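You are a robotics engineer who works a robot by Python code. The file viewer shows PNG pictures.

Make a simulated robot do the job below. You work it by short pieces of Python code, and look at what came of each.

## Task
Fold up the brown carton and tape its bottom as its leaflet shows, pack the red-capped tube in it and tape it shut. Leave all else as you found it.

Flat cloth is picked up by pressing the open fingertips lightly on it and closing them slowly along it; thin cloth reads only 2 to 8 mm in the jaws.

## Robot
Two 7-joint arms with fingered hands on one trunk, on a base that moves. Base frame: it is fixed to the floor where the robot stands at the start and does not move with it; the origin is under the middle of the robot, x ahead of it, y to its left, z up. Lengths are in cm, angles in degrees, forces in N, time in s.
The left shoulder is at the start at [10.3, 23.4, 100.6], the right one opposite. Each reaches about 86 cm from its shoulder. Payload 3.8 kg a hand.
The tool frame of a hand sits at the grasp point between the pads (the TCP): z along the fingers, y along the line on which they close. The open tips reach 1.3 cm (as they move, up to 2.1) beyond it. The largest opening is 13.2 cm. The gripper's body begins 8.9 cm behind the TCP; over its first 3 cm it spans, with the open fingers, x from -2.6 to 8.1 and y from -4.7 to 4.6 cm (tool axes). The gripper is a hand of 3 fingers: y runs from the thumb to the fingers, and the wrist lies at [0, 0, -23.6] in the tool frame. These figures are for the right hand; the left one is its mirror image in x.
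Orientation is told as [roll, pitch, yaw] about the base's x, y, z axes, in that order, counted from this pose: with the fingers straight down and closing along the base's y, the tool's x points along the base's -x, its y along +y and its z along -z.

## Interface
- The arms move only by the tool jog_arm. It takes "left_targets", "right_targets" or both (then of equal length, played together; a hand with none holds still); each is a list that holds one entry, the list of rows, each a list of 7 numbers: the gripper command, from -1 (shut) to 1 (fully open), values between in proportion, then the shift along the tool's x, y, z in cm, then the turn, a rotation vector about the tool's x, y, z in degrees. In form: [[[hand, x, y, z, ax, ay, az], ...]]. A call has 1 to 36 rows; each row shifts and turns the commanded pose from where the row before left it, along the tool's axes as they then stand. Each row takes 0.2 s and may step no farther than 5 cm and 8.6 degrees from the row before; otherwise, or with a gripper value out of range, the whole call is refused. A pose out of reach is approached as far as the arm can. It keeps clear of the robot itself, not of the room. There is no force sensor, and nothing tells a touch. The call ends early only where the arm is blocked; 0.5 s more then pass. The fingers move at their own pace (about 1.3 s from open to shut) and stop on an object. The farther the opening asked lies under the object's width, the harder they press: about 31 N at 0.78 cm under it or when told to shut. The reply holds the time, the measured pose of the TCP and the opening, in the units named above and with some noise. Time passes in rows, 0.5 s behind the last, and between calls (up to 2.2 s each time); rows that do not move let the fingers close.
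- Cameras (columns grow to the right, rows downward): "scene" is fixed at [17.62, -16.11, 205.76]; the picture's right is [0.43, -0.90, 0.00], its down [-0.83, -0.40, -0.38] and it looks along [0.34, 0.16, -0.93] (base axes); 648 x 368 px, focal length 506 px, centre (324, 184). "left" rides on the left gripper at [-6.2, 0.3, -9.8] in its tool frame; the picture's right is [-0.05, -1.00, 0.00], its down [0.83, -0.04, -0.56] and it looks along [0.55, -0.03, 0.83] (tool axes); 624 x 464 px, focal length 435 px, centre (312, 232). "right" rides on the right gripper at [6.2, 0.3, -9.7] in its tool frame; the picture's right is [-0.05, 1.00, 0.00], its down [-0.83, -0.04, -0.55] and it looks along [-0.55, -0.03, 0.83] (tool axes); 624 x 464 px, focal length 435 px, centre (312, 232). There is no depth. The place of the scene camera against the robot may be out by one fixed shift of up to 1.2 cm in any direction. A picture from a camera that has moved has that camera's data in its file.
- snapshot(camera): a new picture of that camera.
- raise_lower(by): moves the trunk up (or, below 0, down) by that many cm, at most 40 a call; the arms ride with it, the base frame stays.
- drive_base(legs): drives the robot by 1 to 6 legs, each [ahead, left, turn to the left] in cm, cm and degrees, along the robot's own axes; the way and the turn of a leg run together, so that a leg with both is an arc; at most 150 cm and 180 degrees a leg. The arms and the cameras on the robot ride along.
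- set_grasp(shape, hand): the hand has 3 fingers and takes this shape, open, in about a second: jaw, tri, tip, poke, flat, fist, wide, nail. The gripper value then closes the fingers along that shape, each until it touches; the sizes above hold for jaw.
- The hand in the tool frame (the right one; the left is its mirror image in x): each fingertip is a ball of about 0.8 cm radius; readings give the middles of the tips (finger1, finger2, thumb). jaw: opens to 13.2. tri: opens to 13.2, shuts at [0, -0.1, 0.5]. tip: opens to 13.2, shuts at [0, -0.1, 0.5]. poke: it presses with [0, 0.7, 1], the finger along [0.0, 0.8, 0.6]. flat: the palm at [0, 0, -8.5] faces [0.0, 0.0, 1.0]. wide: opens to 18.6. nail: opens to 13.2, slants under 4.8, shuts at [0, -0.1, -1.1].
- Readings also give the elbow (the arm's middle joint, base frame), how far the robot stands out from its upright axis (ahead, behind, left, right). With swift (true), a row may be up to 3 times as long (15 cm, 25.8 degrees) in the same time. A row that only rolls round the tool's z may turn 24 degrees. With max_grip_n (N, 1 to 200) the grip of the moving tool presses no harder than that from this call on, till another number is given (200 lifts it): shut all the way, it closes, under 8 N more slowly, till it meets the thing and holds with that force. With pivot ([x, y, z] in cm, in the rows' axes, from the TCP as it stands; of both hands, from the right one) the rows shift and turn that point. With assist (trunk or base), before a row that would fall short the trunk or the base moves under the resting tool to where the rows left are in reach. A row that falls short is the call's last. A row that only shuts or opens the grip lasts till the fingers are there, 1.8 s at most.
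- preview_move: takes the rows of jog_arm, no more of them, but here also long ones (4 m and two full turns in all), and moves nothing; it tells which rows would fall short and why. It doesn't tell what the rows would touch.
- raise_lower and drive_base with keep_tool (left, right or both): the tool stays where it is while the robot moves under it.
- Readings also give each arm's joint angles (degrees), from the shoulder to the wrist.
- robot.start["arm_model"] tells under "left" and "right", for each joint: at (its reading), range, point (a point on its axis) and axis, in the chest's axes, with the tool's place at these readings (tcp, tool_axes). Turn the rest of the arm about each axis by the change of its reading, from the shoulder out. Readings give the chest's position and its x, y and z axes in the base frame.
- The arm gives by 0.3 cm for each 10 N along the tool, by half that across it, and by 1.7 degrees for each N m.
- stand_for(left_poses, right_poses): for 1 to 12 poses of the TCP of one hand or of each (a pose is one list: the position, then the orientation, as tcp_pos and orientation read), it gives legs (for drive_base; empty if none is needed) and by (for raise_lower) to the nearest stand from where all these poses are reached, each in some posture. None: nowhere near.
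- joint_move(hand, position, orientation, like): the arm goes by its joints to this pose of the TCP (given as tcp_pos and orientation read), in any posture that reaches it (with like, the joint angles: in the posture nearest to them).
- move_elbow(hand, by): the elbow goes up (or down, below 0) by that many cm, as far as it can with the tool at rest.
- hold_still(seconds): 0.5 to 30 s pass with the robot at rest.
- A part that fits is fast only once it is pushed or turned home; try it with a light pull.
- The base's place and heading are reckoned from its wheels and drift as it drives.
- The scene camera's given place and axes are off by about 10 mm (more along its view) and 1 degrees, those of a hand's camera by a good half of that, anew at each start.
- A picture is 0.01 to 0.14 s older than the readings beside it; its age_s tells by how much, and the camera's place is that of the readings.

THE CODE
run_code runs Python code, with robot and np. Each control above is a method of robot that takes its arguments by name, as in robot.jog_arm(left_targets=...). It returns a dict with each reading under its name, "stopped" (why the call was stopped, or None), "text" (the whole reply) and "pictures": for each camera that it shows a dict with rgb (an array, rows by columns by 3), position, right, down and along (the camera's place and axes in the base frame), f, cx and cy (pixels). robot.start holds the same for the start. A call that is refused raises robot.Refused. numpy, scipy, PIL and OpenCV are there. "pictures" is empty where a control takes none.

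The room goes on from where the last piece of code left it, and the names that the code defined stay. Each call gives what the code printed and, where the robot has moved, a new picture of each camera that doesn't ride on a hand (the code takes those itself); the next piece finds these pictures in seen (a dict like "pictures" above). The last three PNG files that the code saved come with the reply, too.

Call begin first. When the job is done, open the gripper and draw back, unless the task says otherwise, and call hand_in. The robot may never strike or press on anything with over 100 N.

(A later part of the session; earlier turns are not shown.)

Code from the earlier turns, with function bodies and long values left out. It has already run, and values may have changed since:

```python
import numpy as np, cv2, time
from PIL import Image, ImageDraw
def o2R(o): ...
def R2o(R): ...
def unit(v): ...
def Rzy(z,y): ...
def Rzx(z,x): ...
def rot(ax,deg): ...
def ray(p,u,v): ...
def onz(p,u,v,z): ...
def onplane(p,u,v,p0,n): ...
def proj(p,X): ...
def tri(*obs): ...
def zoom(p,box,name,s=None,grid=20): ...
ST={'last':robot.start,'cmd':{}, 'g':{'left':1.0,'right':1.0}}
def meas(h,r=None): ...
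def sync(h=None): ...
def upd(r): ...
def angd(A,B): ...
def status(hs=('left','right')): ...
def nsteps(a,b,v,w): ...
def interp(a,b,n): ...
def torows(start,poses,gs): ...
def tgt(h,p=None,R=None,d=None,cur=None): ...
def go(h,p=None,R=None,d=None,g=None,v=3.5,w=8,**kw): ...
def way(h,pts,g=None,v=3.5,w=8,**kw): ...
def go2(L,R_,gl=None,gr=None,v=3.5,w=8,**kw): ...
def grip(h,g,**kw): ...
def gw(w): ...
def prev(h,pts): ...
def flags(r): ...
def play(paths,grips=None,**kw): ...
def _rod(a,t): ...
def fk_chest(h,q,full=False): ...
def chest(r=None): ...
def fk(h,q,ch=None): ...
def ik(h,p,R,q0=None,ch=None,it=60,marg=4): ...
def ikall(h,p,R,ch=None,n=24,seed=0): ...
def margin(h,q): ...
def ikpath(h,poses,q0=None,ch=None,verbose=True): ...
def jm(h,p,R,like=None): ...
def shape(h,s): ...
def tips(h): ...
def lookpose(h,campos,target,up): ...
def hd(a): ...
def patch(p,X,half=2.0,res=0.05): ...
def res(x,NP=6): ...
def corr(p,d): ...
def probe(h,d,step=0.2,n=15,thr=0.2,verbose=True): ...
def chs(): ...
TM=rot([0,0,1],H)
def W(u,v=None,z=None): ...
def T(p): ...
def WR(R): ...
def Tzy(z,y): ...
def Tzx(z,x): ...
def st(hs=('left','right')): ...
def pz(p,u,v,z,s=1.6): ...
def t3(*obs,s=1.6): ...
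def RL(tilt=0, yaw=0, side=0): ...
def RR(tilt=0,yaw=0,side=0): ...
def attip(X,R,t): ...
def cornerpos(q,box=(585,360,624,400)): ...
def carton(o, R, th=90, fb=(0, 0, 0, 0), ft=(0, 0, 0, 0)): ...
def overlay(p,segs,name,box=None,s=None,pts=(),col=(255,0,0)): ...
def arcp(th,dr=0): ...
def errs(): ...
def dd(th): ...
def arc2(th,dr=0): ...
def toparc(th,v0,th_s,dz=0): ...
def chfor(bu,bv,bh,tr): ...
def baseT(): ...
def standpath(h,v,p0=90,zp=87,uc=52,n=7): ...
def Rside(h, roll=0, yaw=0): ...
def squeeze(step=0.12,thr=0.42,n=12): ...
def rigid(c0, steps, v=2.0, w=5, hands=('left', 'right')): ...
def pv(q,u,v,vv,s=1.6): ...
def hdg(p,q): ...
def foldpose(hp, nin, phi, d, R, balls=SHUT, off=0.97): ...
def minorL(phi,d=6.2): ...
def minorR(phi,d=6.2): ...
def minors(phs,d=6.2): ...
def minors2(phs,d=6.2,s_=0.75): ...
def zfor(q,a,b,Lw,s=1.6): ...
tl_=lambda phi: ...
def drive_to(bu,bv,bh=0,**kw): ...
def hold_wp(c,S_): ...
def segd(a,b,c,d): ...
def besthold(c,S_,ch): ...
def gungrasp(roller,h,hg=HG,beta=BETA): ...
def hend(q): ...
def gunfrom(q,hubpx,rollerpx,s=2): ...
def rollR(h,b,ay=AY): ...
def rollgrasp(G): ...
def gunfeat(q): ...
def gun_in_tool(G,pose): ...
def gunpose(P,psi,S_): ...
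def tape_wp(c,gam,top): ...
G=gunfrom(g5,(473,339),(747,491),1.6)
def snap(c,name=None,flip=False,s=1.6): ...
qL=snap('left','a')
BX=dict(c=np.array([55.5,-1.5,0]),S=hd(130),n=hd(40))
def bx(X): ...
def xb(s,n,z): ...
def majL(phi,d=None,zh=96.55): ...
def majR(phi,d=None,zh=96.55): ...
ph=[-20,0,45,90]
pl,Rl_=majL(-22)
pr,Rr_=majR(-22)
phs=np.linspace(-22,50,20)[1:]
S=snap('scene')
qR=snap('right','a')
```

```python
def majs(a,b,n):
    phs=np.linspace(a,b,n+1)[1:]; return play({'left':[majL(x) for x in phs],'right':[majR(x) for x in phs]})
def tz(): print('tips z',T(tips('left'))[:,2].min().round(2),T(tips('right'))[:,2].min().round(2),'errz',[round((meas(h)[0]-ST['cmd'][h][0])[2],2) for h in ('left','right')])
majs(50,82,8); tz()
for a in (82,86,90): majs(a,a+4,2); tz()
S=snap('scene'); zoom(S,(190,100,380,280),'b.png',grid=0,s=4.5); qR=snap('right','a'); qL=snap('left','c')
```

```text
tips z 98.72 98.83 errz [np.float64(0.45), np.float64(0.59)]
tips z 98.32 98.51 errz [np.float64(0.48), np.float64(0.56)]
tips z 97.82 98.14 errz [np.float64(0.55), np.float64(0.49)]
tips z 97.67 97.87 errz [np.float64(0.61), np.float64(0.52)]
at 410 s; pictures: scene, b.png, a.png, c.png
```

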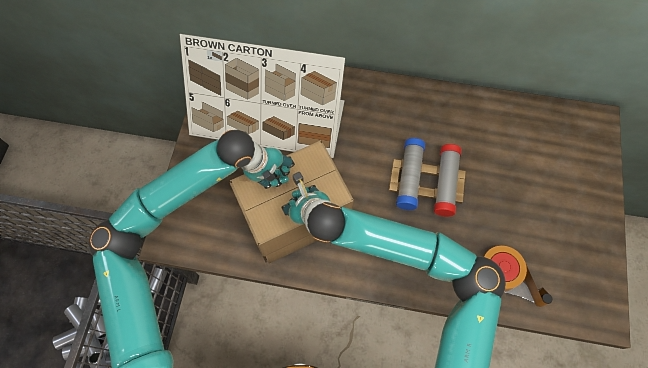

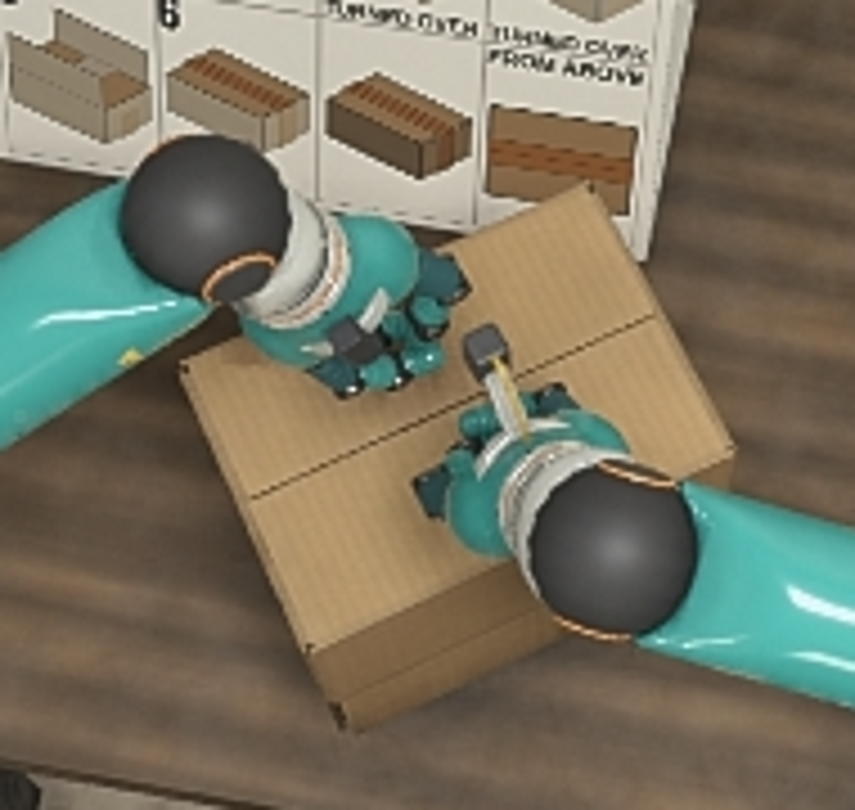

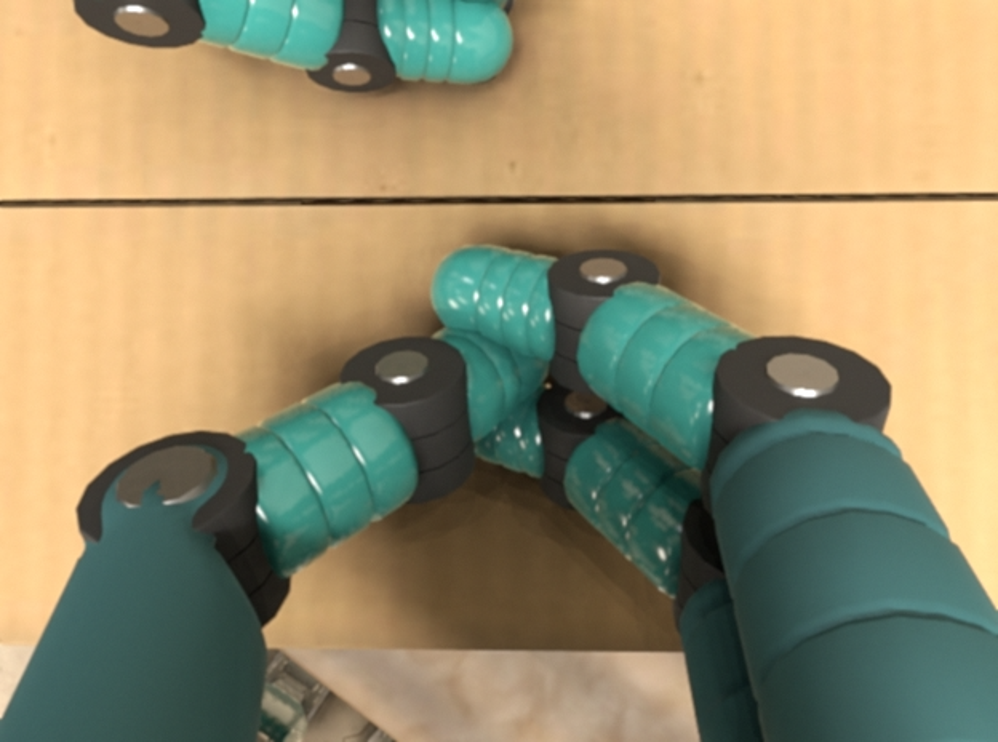

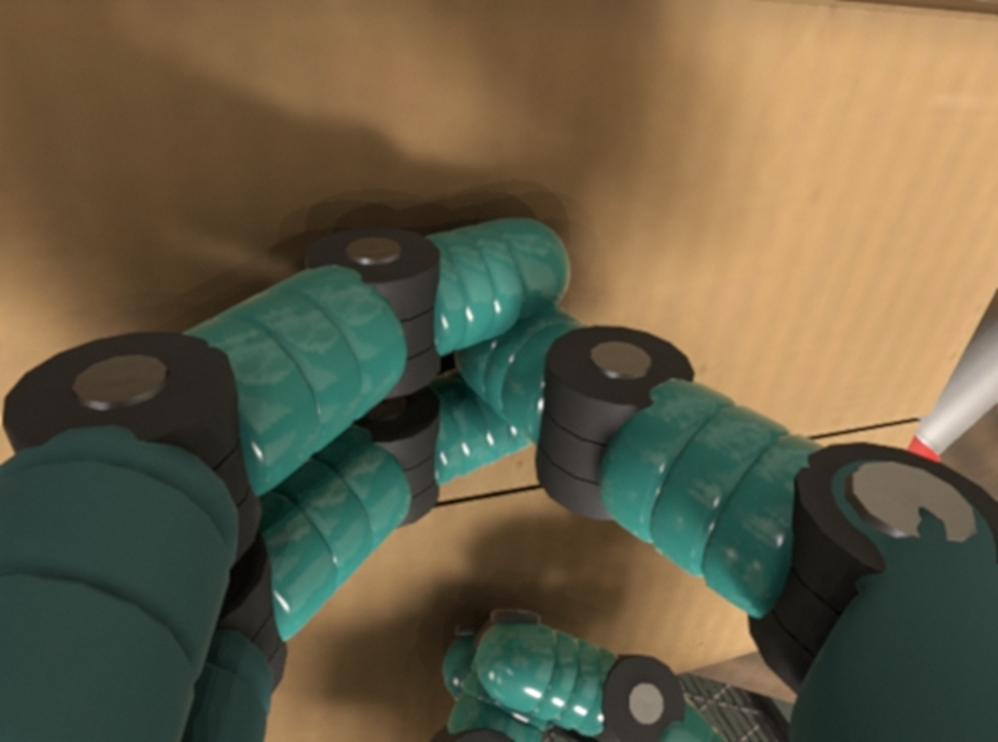

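```python
for a in (94,96.5,99): majs(a,a+2.5,1); tz()
qR=snap('right','a'); upd(robot.hold_still(seconds=3))
majs(101.5,45,14); tz()
go2((W(50,8,117),RL(36,-50)),(W(52,-12,117),RR(35,40)),gl=gw(7),gr=1); upd(robot.hold_still(seconds=1)); st()
qL=snap('left','c'); qR=snap('right','b')
```

```text
tips z 97.63 97.78 errz [np.float64(0.66), np.float64(0.62)]
tips z 97.62 97.74 errz [np.float64(0.83), np.float64(0.76)]
tips z 97.61 97.71 errz [np.float64(1.0), np.float64(0.92)]
tips z 101.59 100.71 errz [np.float64(0.11), np.float64(0.07)]
L T [ 49.97   7.87 117.17] z [ 0.38 -0.45 -0.81] y [ 0.77  0.64 -0.  ] w 7.0 | err [-0.03 -0.13  0.17] 0.2 | q [ 95  79 -27 102 -75  91 -88] elb [ 25.  35. 118.]
R T [ 51.98 -12.   117.04] z [ 0.44  0.37 -0.82] y [ 0.64 -0.76  0.  ] w 13.17 | err [-0.02 -0.    0.04] 0.3 | q [121  49 -53  96 -92  86 -53] elb [ 35. -46. 124.]
at 422 s; pictures: scene, a.png, c.png, b.png
```

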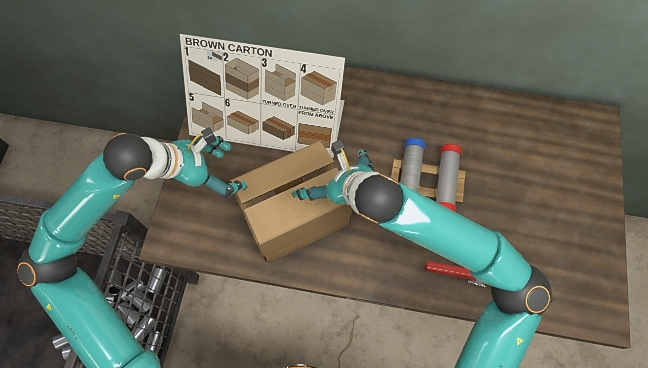

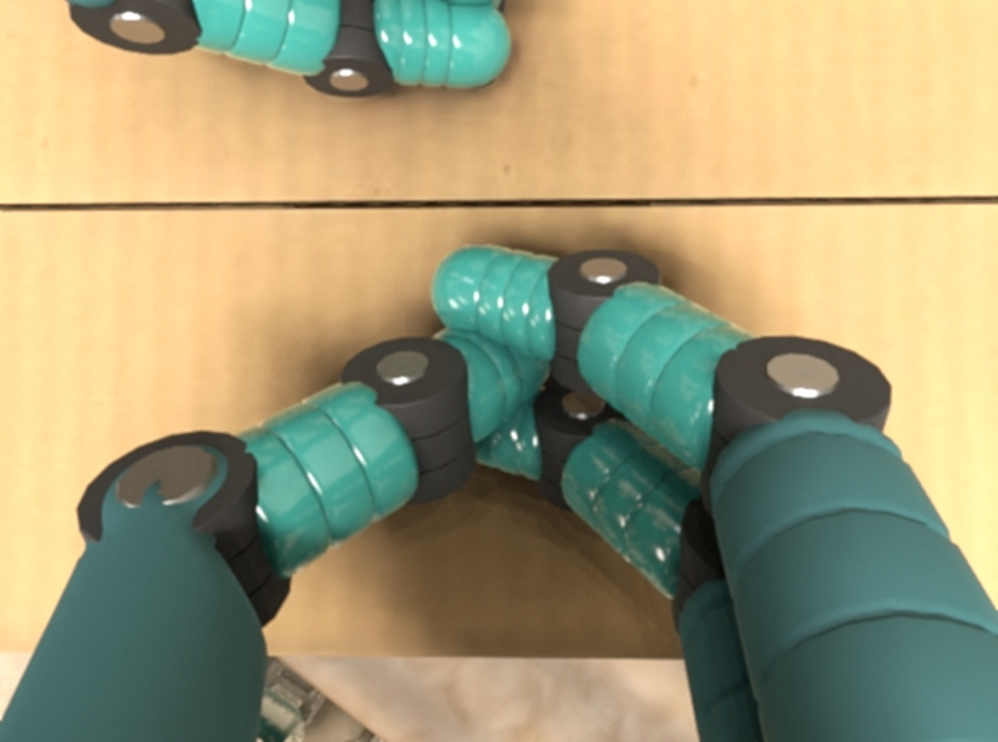

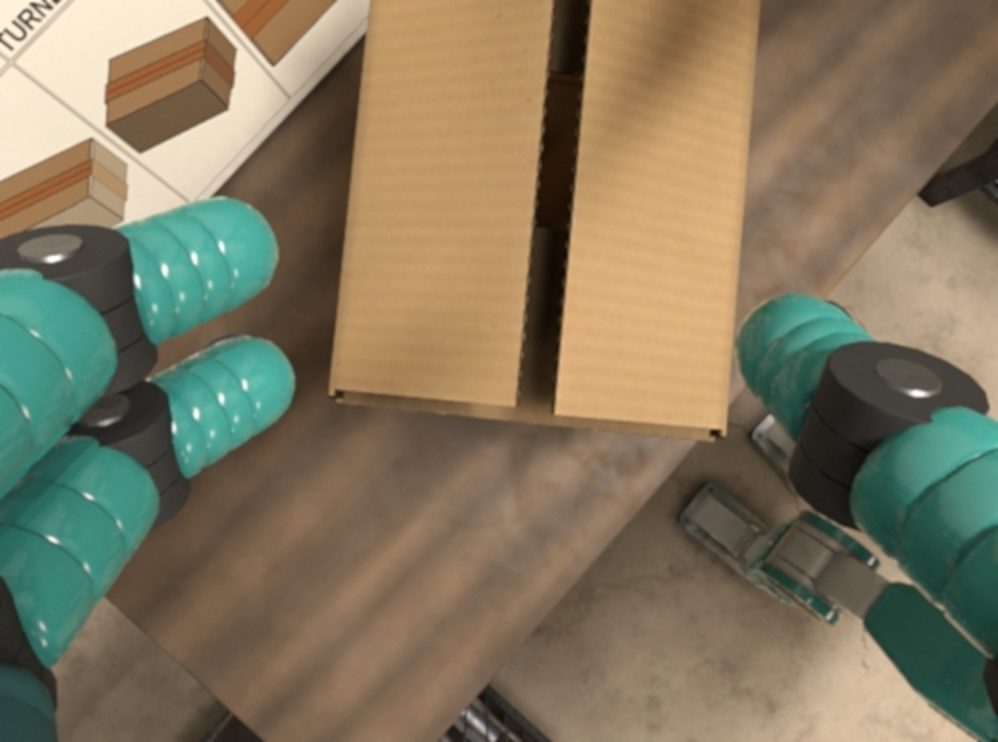

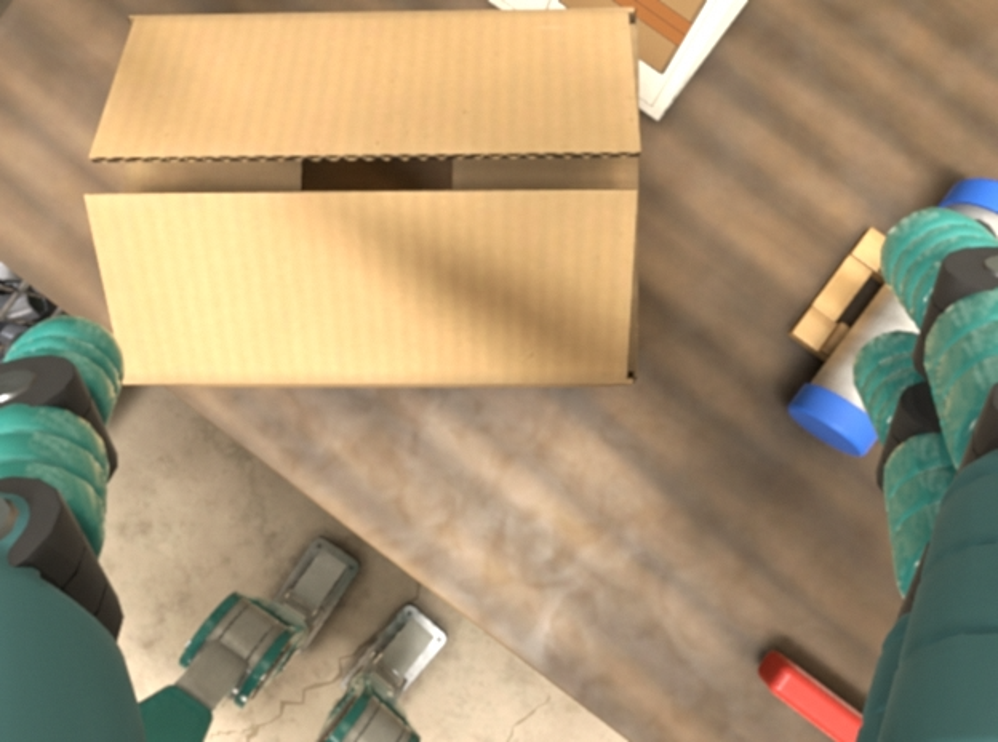

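```python
for nm,a,b in [('far tip end',(517,405),(90,160)),('near tip end',(554,413),(85,195)),('far hinge end',(330,396),(131,16)),('near hinge end',(726,435),(120,384))]:
    X,e=t3((qL,*a),(qR,*b)); print(nm,bx(X),e)
print('start',bx(pz(qR,636,8,96.8)),bx(pz(qR,635,381,96.8)),bx(pz(qR,639,23,96.4)),bx(pz(qR,636,374,96.4)))
print('end wall',bx(pz(qL,340,403,96.4)),bx(pz(qL,714,438,96.4)))
```

```text
far tip end [ 11.75   0.85 100.46] [0.06 0.06]
near tip end [ 12.01  -0.62 100.46] [0.05 0.05]
far hinge end [11.66  8.94 97.  ] [0.11 0.11]
near hinge end [12.74 -8.6  97.21] [0.09 0.09]
start [-12.39   7.75  96.8 ] [-11.28  -9.71  96.8 ] [-12.56   7.24  96.4 ] [-11.41  -9.38  96.4 ]
end wall [12.03  8.51 96.4 ] [12.98 -8.42 96.4 ]
at 422 s; pictures: none, as the robot has not moved
```

```python
print(bx(pz(qR,640,155,100.46)),bx(pz(qR,637,190,100.46)))
BX=dict(c=xb(0.2,-0.35,0),S=hd(130-2.6),n=hd(40-2.6)); print(BX)
print(bx(pz(qR,640,155,100.46)),bx(pz(qR,637,190,100.46)),bx(t3((qL,517,405),(qR,90,160))[0]),bx(t3((qL,554,413),(qR,85,195))[0]))
TOP=96.9
def pickgun(G):
    pg,Rg=rollgrasp(G); pg=pg-[0,0,0.5]
    go('right',pg+[0,0,12],Rg,g=1); go('right',pg+[0,0,6],Rg,v=2); e=meas('right')[0]-ST['cmd']['right'][0]
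    go('right',pg-e*[1,1,0],Rg,v=1.0); print(np.linalg.norm((T(tips('right'))-G['hub'])[:,:2],axis=1))
    grip('right',-1,max_grip_n=200); upd(robot.hold_still(seconds=1.5)); st(['right']); return meas('right')
upd(robot.raise_lower(by=-3)); sync()
go('right',W(48,-35,112),RR(20,0))
PG1=pickgun(G); GT=gun_in_tool(G,PG1); print(GT); qref=snap('right','a')
go('right',d=[0,0,3],v=1); go('right',W(56,-46,100),v=2.5)
def GP(s,z,psi,n=0): return gunpose(xb(s,n,TOP+z),psi,BX['S'])
wp=[(-22,-2,100),(-16,-5,120),(-13.4,-5,120),(-13.4,0,115),(-12,1.2,95),(-8,1.2,65),(0,1.2,45),(10,1.2,35),(13.4,0,25),(13.4,-7.5,25),(16,-7.5,65)]
prev('right',[GP(*w_) for w_ in wp]);
```

```text
[-11.47  -0.43 100.46] [-11.26  -1.88 100.46]
{'c': array([55.1 , -1.57,  0.  ]), 'S': array([-0.61,  0.79,  0.  ]), 'n': array([0.79, 0.61, 0.  ])}
[-11.66   0.45 100.46] [-11.52  -1.01 100.46] [ 11.59   0.68 100.46] [ 11.79  -0.81 100.46]
[7.53 7.66 7.4 ]
R T [ 49.86 -55.87  80.29] z [-0.01  0.   -1.  ] y [-0.75 -0.66  0.01] w 9.74 | err [-0.23  0.24 -0.46] 0.4 | q [ 86  87 -70  91 -85  77 -16] elb [ 23. -65. 111.]
(array([ 4.16, 11.48, -0.57]), array([[-0.74,  0.67,  0.01],
       [-0.67, -0.74, -0.01],
       [ 0.  , -0.01,  1.  ]]))
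every row is in reach
right fingertips at the last pose, as now bent (base frame): [[41.2, 23.9, 95.8], [39.4, 25.2, 96.8], [43.9, 21.7, 106.9]]
at 436 s; pictures: scene, a.png
```

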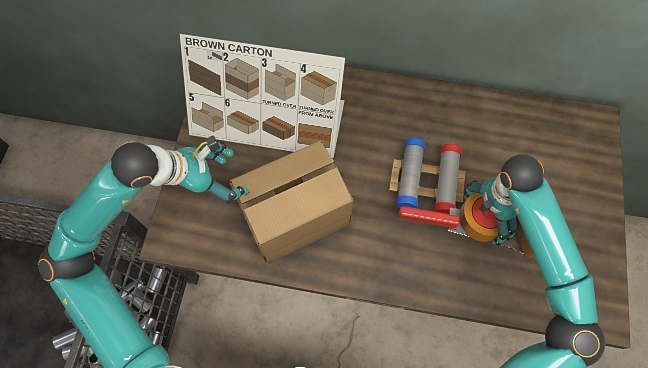

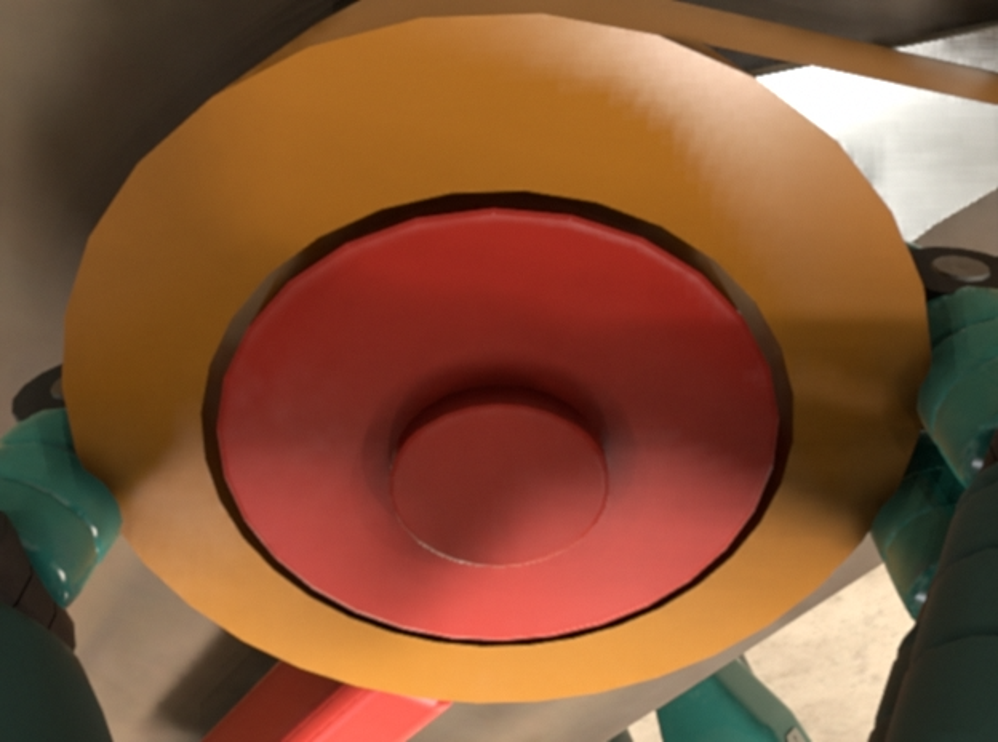

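```python
pa=GP(-21,6,100); go('right',*pa,v=2.5,w=6); st(['right']); q=snap('right'); print(gunfeat(qref),gunfeat(q))
X=xb(-21,0,TOP+6)
views_=[lookpose('left',W(xb(0,3,TOP+18)),W(X),[0,0,1]),lookpose('left',W(xb(-4,14,TOP+16)),W(X),[0,0,1])]
for p,R in views_: print(bx(T(p)))
ikpath('left',views_); prev('left',views_);
```

```text
R T [ 72.82 -23.8  111.95] z [0.79 0.61 0.  ] y [-0.52  0.67 -0.53] w 9.7 | err [-0.08  0.05 -0.58] 0.5 | q [  88   61  -43   91 -128   18   86] elb [ 32. -57. 104.]
[([310.4, 264.7], [129, 129, 364, 274, 75888]), ([198.5, 445.3], [127, 415, 149, 49, 4498])] [([343.1, 243.2], [129, 129, 365, 267, 53191]), ([196.7, 444.3], [169, 424, 55, 40, 731])]
[-10.13   1.63 109.42]
[-12.28   7.27 108.35]
[  67   43  -12   98  -85   37 -124] 0.0 0.0 elb [22. 33. 92.]
[  96   22   29   31  -90   96 -168] 0.8 2.8 elb [ 34.  22. 101.]
left hand would fall short: row 2 (row 2: joint 7 at its end (1 is at the shoulder); short by 0.6 cm and 3.0 degrees; the last pose is in reach with the trunk moved by -5.0 cm; with assist the robot looks for a place from which the rows are in reach)
left fingertips at the last pose, as now bent (base frame): [[72.1, 11.8, 109.6], [72.3, 11.4, 107.3], [63.7, 9.7, 108.0]]
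at 441 s; pictures: scene
```

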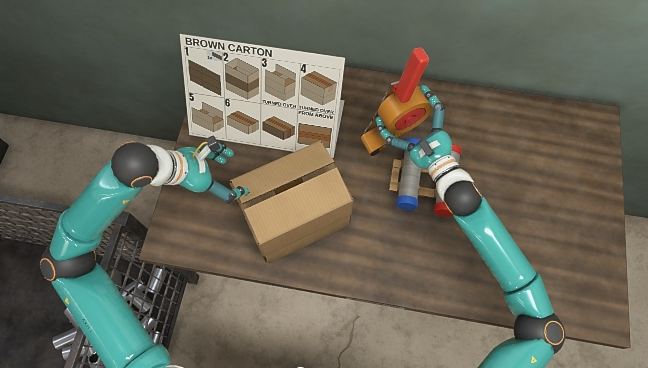

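```python
views_=[lookpose('left',W(xb(-3,-1,TOP+24)),W(X),[0,0,1]),lookpose('left',W(xb(-7,9,TOP+23)),W(X),[0,0,1])]
for p,R in views_: print(bx(T(p)))
r=prev('left',views_)
if 'every row' in r['text']:
    go('left',*views_[0],g=gw(9)); upd(robot.hold_still(seconds=0.5)); v1=snap('left','a',s=2); RP=meas('right')
    go('left',*views_[1]); upd(robot.hold_still(seconds=0.5)); v2=snap('left','b',s=2); st()
```

```text
[-11.38  -0.46 112.9 ]
[-14.02   4.57 111.8 ]
every row is in reach
left fingertips at the last pose, as now bent (base frame): [[71.9, 8.5, 112.9], [71.8, 9.1, 110.6], [63.6, 6.1, 111.3]]
L T [ 67.43  -9.95 111.63] z [ 0.08 -0.97 -0.21] y [1.   0.07 0.06] w 8.82 | err [ 0.18 -0.02 -0.17] 0.4 | q [ 100   38  -19   46  -65   80 -154] elb [ 38.  17. 106.]
R T [ 72.83 -23.79 111.96] z [0.79 0.61 0.  ] y [-0.52  0.67 -0.53] w 9.7 | err [-0.07  0.05 -0.57] 0.5 | q [  88   61  -43   91 -128   18   86] elb [ 32. -57. 104.]
at 446 s; pictures: scene, a.png, b.png
```

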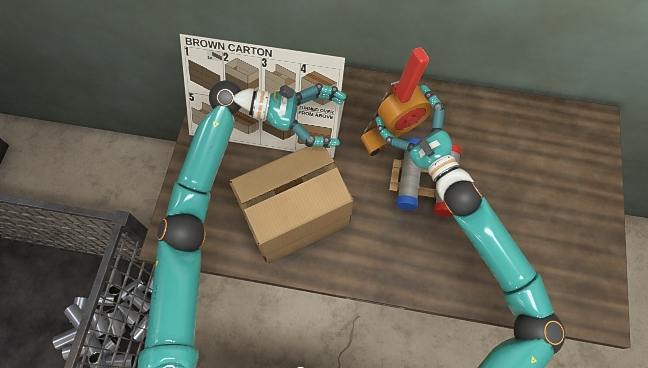

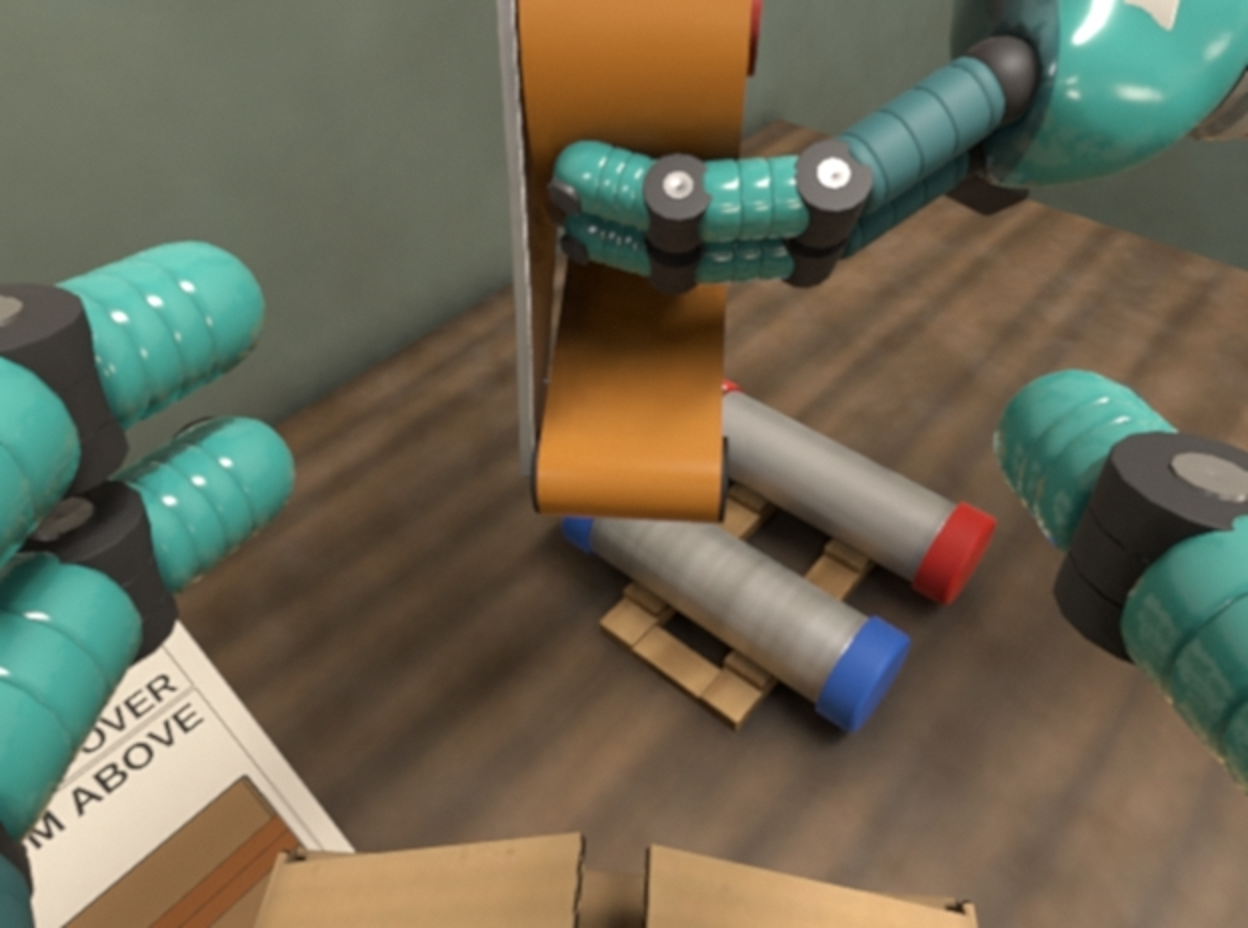

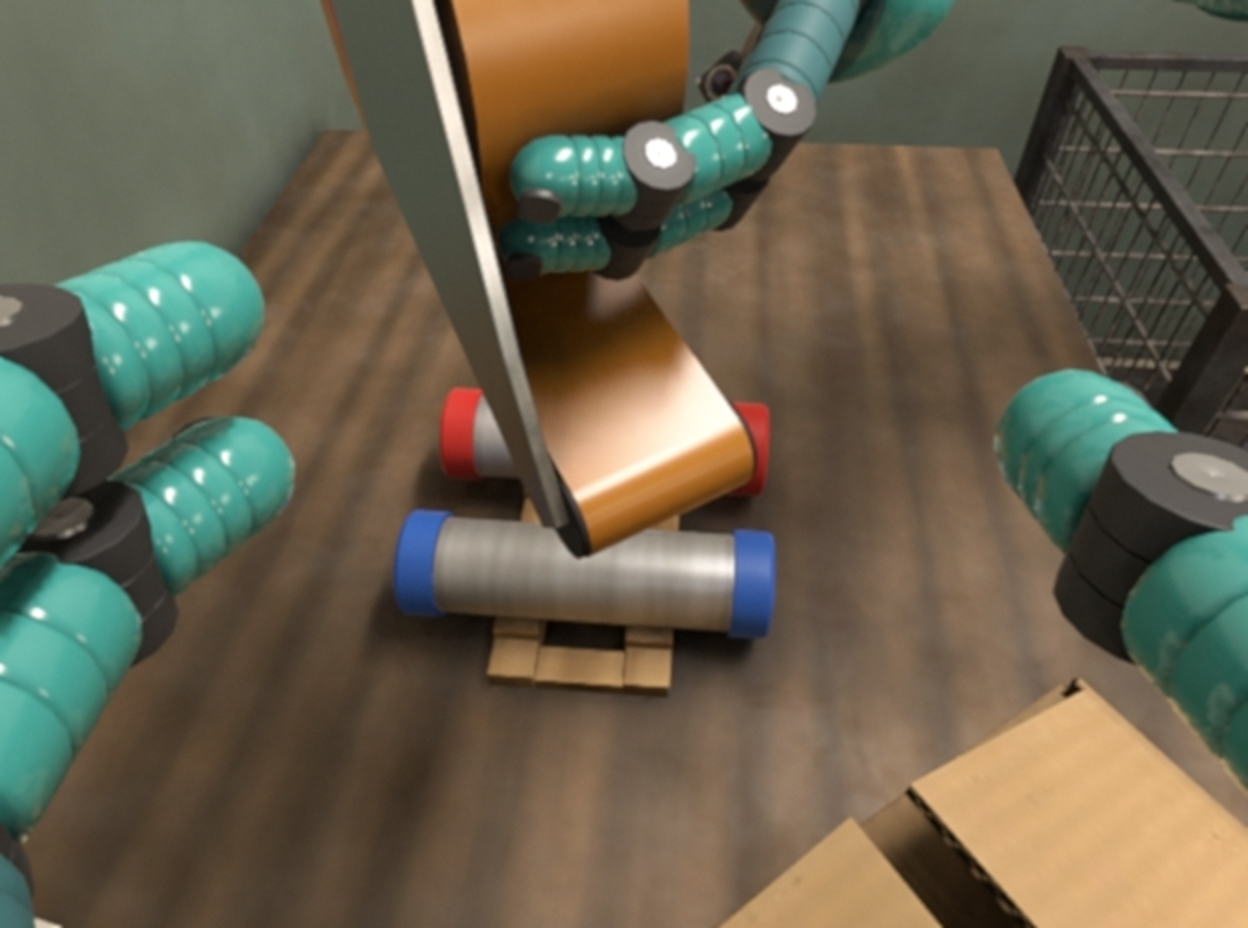

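```python
def gunworld(pose=None):
    p,R=pose or meas('right'); return T(p+R@GT[0]),TM.T@R@GT[1]
def gunsegs(pose=None):
    o,M=gunworld(pose); segs=[]; t=np.linspace(0,2*np.pi,25)
    for c,r,ws in (((0,0),1.2,(-2.4,2.4)),((10.66,5.94),5.45,(-2.4,2.4))):
        for w_ in ws:
            P=[o+M@[c[0]+r*np.cos(a),c[1]+r*np.sin(a),w_] for a in t]; segs+=list(zip(P[:-1],P[1:]))
    segs.append((o+M@[1.14,2.64,-2.5],o+M@[1.14,2.64,2.5])); segs.append((o+M@[0,0,-2.4],o+M@[0,0,2.4]))
    return segs
overlay(v1,gunsegs(RP),'a.png',(220,0,440,290),s=3); overlay(v2,gunsegs(RP),'b.png',(160,0,420,300),s=3)
o,M=gunworld(RP); print(bx(o))
print(bx(t3((v1,583,834),(v2,911,785),s=2)[0]),bx(t3((v1,650,845),(v2,851,818),s=2)[0]),bx(t3((v1,965,902),(v2,1079,678),s=2)[0]))
```

```text
[-20.84  -0.   102.39]
[-10.8    0.41 102.64] [-12.45  -0.8   96.96] [-11.63  -8.67  97.19]
at 446 s; pictures: a.png, b.png
```

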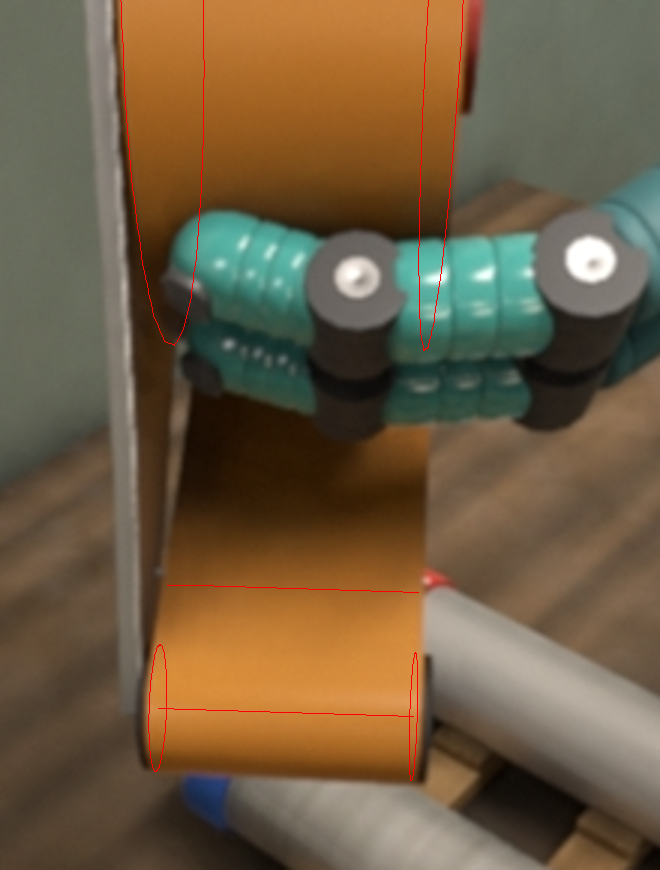

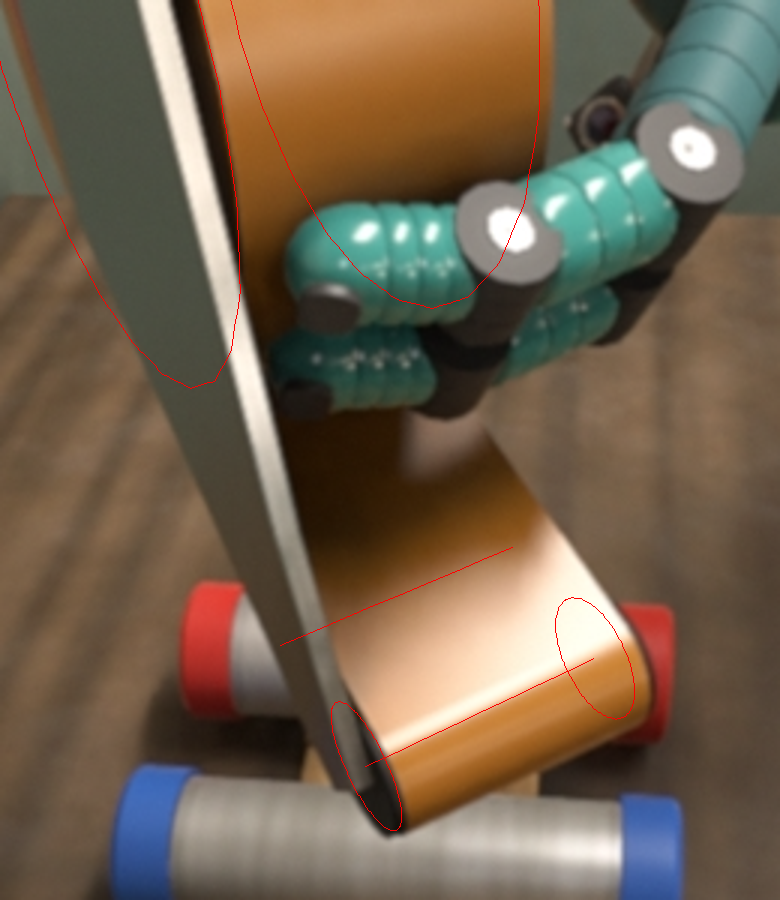

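```python
print(bx(pz(v1,583,834,100.46,2)),bx(pz(v1,650,845,100.46,2)),bx(pz(v1,279,851,96.9,2)),bx(pz(v1,975,902,96.9,2)),bx(pz(v1,615,872,96.4,2)),bx(pz(v2,866,822,96.4,2)),bx(pz(v2,1060,690,96.4,2)))
way('left',[(W(56,6,116),RL(50,-50)),(W(58,28,116),RL(35,-10))]); st(['left'])
def rollerr(s,z,psi,n=0):
    o,M=gunworld(); b=bx(o); h=M[:,0]; ps=np.degrees(np.arctan2(h[2],h@BX['S'])); a=M[:,2]
    return 'roller s %.2f n %.2f z %.2f psi %.1f axis(s,z) %.1f %.1f | d %s'%(b[0],b[1],b[2]-TOP,ps,np.degrees(a@BX['S']),np.degrees(a[2]),np.round([b[0]-s,b[1]-n,b[2]-TOP-z],2))
for w_ in [(-16,8,120),(-12,10,95),(-8,10,65),(0,10,45),(10,10,35),(15,8,25),(19,0,25),(20,0,65)]:
    ok=go('right',*GP(*w_),v=1.5,w=4); print(rollerr(*w_),np.round(ST['last']['right_joint angles']).astype(int),np.round(T(ST['last']['right_elbow'])))
    if not ok: break
```

```text
[-11.54   0.61 100.46] [-11.37  -0.9  100.46] [-12.09   8.78  96.9 ] [-11.75  -9.02  96.9 ] [-12.19   0.    96.4 ] [-12.04  -1.16  96.4 ] [-11.8   -8.51  96.4 ]
L T [ 58.26  28.1  115.75] z [ 0.57 -0.1  -0.82] y [0.18 0.98 0.  ] w 8.82 | err [ 0.26  0.1  -0.25] 0.1 | q [100  87 -30  82 -93  95 -79] elb [ 23.  37. 116.]
roller s -15.88 n 0.19 z 7.80 psi 120.1 axis(s,z) -0.1 -0.1 | d [ 0.12  0.19 -0.2 ] [  81   53  -32   94 -132   26  100] [ 32. -55. 100.]
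roller s -11.82 n 0.06 z 9.80 psi 95.4 axis(s,z) 0.1 -0.0 | d [ 0.18  0.06 -0.2 ] [  90   53  -36  103 -144   37   96] [ 34. -53. 104.]
roller s -7.82 n 0.15 z 9.79 psi 65.2 axis(s,z) -0.2 -0.0 | d [ 0.18  0.15 -0.21] [ 101   49  -46  112 -156   51   83] [ 37. -49. 108.]
roller s 0.05 n 0.04 z 9.98 psi 45.3 axis(s,z) -0.1 -0.4 | d [ 0.05  0.04 -0.02] [ 126   43  -72  115 -163   63   93] [ 37. -42. 118.]
roller s 10.02 n 0.05 z 10.04 psi 35.6 axis(s,z) -0.2 -0.1 | d [0.02 0.05 0.04] [ 138   26  -81  110 -162   74   96] [ 36. -32. 123.]
roller s 15.16 n 0.12 z 8.17 psi 25.4 axis(s,z) -0.1 -0.0 | d [0.16 0.12 0.17] [ 144   14  -85  104 -161   79   92] [ 33. -25. 123.]
roller s 19.22 n 0.06 z 0.15 psi 25.4 axis(s,z) -0.2 0.1 | d [0.22 0.06 0.15] [ 145    2  -95   98 -164   83  103] [ 31. -19. 121.]
roller s 20.11 n 0.02 z 0.12 psi 65.8 axis(s,z) 0.1 -0.1 | d [0.11 0.02 0.12] [ 149   14 -101  108 -164   77  150] [ 32. -24. 126.]
at 464 s; pictures: scene
```

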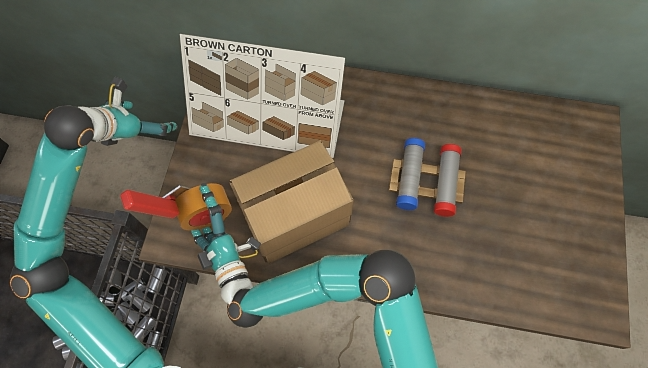

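```python
way('right',[GP(19,9,35),GP(0,12,50),GP(-22,13,95)],v=2.5,w=6); st(['right'])
p,R=GP(-22,13,95); q=np.array(ST['last']['right_joint angles']); qf=q.copy(); qf[4]+=180; qf[5]*=-1; qf[6]-=180; print(qf)
ikpath('right',[GP(*w_) for w_ in [(-22,13,95)]+wp[1:]],q0=qf);
```

```text
R T [ 72.98 -23.78 119.93] z [0.79 0.61 0.  ] y [-0.49  0.63 -0.6 ] w 9.65 | err [ 0.    0.17 -0.21] 0.3 | q [ 118   71  -76   88 -129    9  104] elb [ 31. -57. 116.]
[117.9  70.6 -75.6  88.1  51.3  -9.2 -75.8]
[119  71 -77  88  53  -8 -77] 0.0 0.0 elb [ 45. -47. 117.]
[ 73  53 -40  92  24 -11 -60] 0.0 0.0 elb [ 44. -46.  95.]
[ 71  50 -37  96  21 -16 -60] 0.0 0.0 elb [ 43. -45.  93.]
[ 78  54 -40  99  24 -21 -61] 0.0 0.0 elb [ 45. -46.  98.]
[ 86  56 -45 106  18 -30 -69] 0.0 0.0 elb [ 46. -45. 101.]
[ 97  51 -56 115   9 -47 -84] 0.0 0.0 elb [ 48. -40. 104.]
[107  37 -67 118   2 -66 -95] 0.0 0.0 elb [ 48. -31. 107.]
[ 115   19  -73  112    0  -80 -100] 0.0 0.0 elb [ 45. -20. 108.]
[ 119   10  -78  107   -1  -84 -104] 0.0 0.0 elb [ 43. -15. 109.]
[112   8 -86 104 -10 -83 -99] 0.0 0.0 elb [ 42. -15. 104.]
[ 99  15 -73 111 -14 -77 -75] 0.0 0.0 elb [ 44. -21.  98.]
at 470 s; pictures: scene
```

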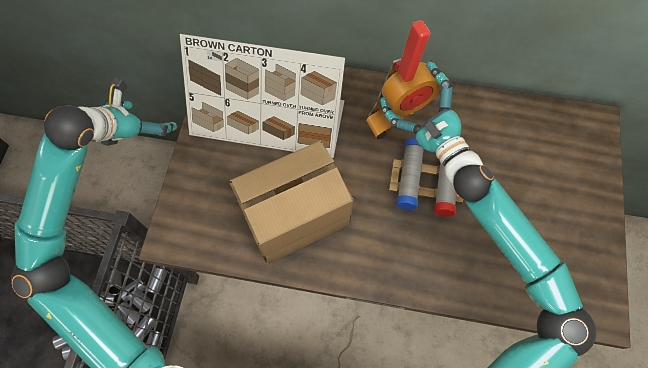

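```python
jm('right',p,R,like=qf); st(['right']); print(ST['last']['right_fingertips'])
q=snap('right'); Image.fromarray(np.hstack([qref['rgb'],q['rgb']])).save('a.png')
```

```text
R T [ 72.94 -23.88 120.08] z [0.79 0.61 0.  ] y [-0.49  0.63 -0.6 ] w 9.6 | err [0. 0. 0.] 0.0 | q [121  71 -80  88  48  -7 -71] elb [ 31. -57. 117.]
[[1.26, 5.77, 0.55], [-1.22, 5.62, 0.56], [-0.03, -5.64, 0.41]]
at 475 s; pictures: scene, a.png
```

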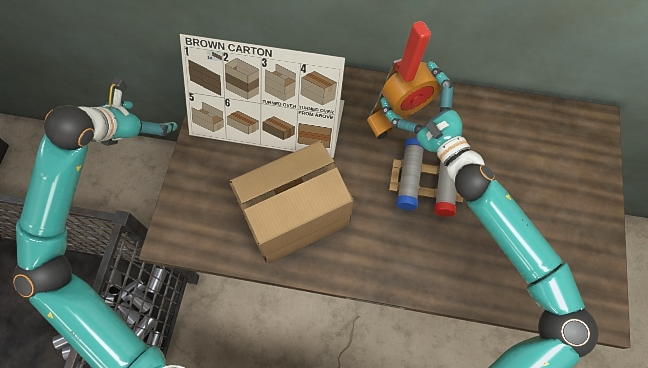

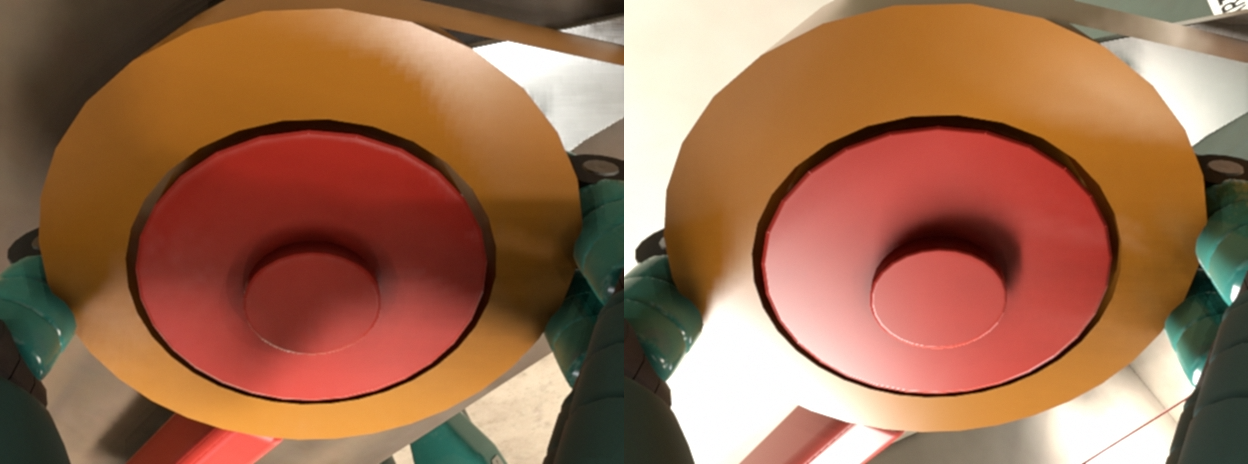

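```python
go('left',W(52,8,114),RL(45,-45),g=gw(6.4)); upd(robot.hold_still(seconds=1)); tp=np.array(ST['last']['left_fingertips']); print(tp)
def yawS(): return np.degrees(np.arctan2(-BX['S'][1],-BX['S'][0]))
def hold1(s,z,tilt=58):
    R=RL(tilt,yawS())@rot([0,0,1],8.5); m=np.array([0.6,-0.06,0.47])
    return attip(xb(s,0,TOP+0.8+z),R,m),R
prev('left',[hold1(-5,6),hold1(-5,0)])
go('left',*hold1(-5,5),v=2.5); e0=meas('left')[0]-ST['cmd']['left'][0]; print(T(e0),[bx(x) for x in T(tips('left'))])
go('left',*hold1(-5,0.5),v=0.6); print(T(meas('left')[0]-ST['cmd']['left'][0]),[bx(x) for x in T(tips('left'))])
for z in (0.2,-0.1,-0.35):
    go('left',*hold1(-5,z)); print(T(meas('left')[0]-ST['cmd']['left'][0]),[bx(x) for x in T(tips('left'))])
st(['left']); qL=snap('left','a')
```

```text
[[-1.13  4.09  0.65]
 [ 1.23  3.97  0.49]
 [ 0.05 -4.2   0.44]]
every row is in reach
left fingertips at the last pose, as now bent (base frame): [[61.1, 11.9, 99.5], [60.2, 13.0, 97.5], [55.2, 6.6, 97.5]]
[ 0.02 -0.07 -0.25] [array([ -6.46,   3.82, 104.33]), array([ -5.08,   4.06, 102.42]), array([ -4.99,  -4.2 , 102.41])]
[ 0.28 -0.05  0.26] [array([ -6.59,   4.04, 100.37]), array([-5.22,  4.28, 98.45]), array([-5.17, -3.72, 98.45])]
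[ 0.11 -0.09  0.42] [array([ -6.51,   3.87, 100.23]), array([-5.14,  4.07, 98.34]), array([-5.09, -3.89, 98.31])]
[ 0.11 -0.02  0.37] [array([-6.46,  3.92, 99.88]), array([-5.08,  4.11, 97.99]), array([-5.04, -4.  , 98.  ])]
[0.07 0.01 0.5 ] [array([-6.4 ,  3.91, 99.76]), array([-5.09,  4.16, 97.84]), array([-4.99, -4.  , 97.84])]
L T [58.14 -5.49 98.61] z [ 0.52 -0.68 -0.52] y [0.83 0.54 0.13] w 6.38 | err [0.07 0.01 0.5 ] 0.8 | q [  75   65  -33  112 -103   51  -92] elb [ 28.  33. 101.]
at 484 s; pictures: scene, a.png
```

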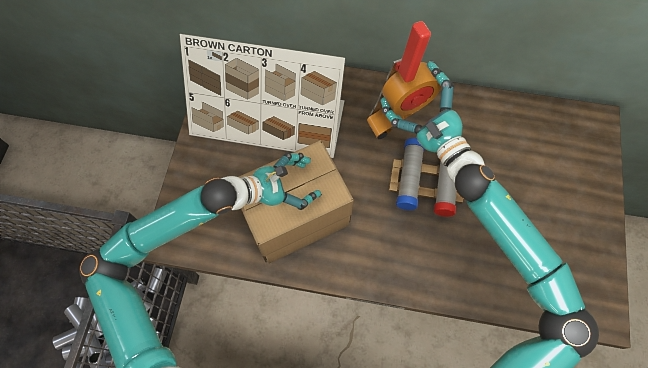

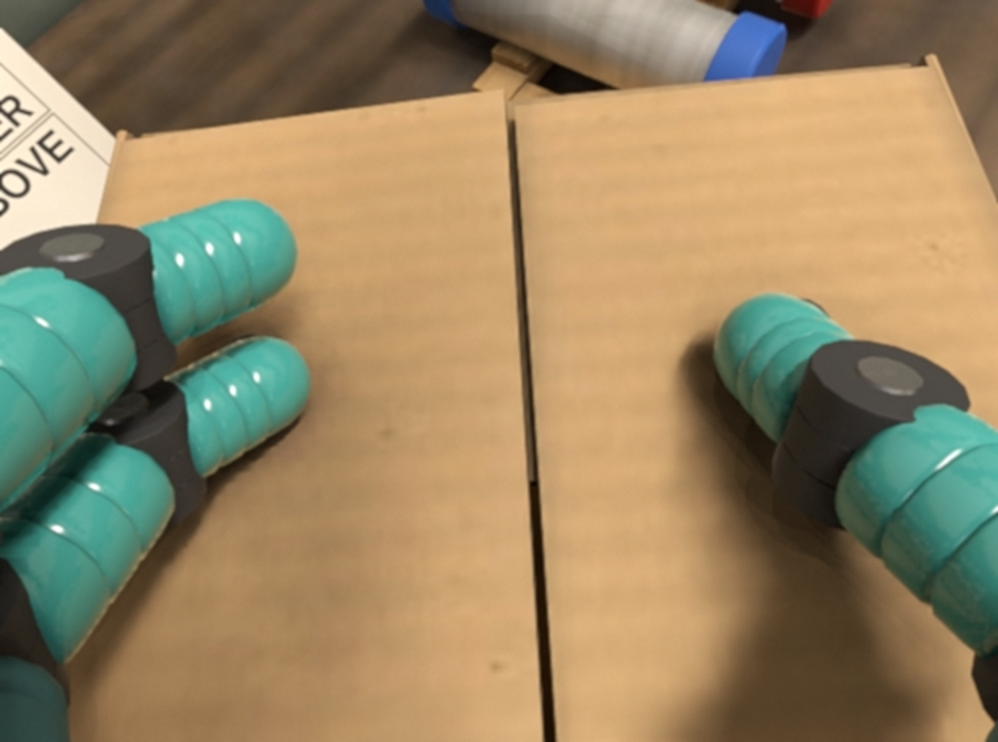

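```python
go('left',*hold1(-5,-0.6)); print(T(meas('left')[0]-ST['cmd']['left'][0]),[bx(x) for x in T(tips('left'))])
BIAS=np.zeros(3)
def goG(s,z,psi,n=0,v=1.0,w=3):
    p,R=GP(s,z,psi,n); ok=go('right',p-BIAS,R,v=v,w=w); print(rollerr(s,z,psi,n),'w',ST['last']['right_width']); return ok
def rebias(): 
    global BIAS
    BIAS=meas('right')[0]-ST['cmd']['right'][0]; print('bias',T(BIAS))
goG(-19,4,112,v=2,w=5); goG(-16,-5.5,118,v=1.5); rebias(); goG(-15,-5.5,118); st(['right'])
qL=snap('left','a'); S=snap('scene'); zoom(S,(280,90,480,240),'b.png',grid=0,s=5)
print(bx(pz(qL,503,90,97.0)),bx(pz(qL,515,100,96.9)),bx(pz(qL,122,131,96.9)),bx(pz(qL,934,55,96.9)))
```

```text
[ 0.09 -0.01  0.7 ] [array([-6.42,  3.91, 99.7 ]), array([-5.13,  4.16, 97.78]), array([-5.02, -4.01, 97.81])]
roller s -19.12 n -0.10 z 4.06 psi 111.9 axis(s,z) 0.0 -0.0 | d [-0.12 -0.1   0.06] w 9.6
roller s -15.80 n 0.03 z -5.29 psi 118.1 axis(s,z) -0.1 0.0 | d [0.2  0.03 0.21] w 9.6
bias [-0.11  0.15  0.18]
roller s -15.09 n 0.00 z -5.73 psi 118.1 axis(s,z) -0.1 0.0 | d [-0.09  0.   -0.23] w 9.6
R T [ 70.89 -21.25  97.98] z [0.79 0.61 0.  ] y [-0.59  0.77 -0.24] w 9.6 | err [-0.06  0.05 -0.07] 0.2 | q [ 71  51 -40  92  19 -12 -59] elb [ 30. -55.  94.]
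[-12.17  -0.11  97.  ] [-11.95  -0.35  96.9 ] [-12.24   8.49  96.9 ] [-12.    -9.11  96.9 ]
at 490 s; pictures: scene, a.png, b.png
```

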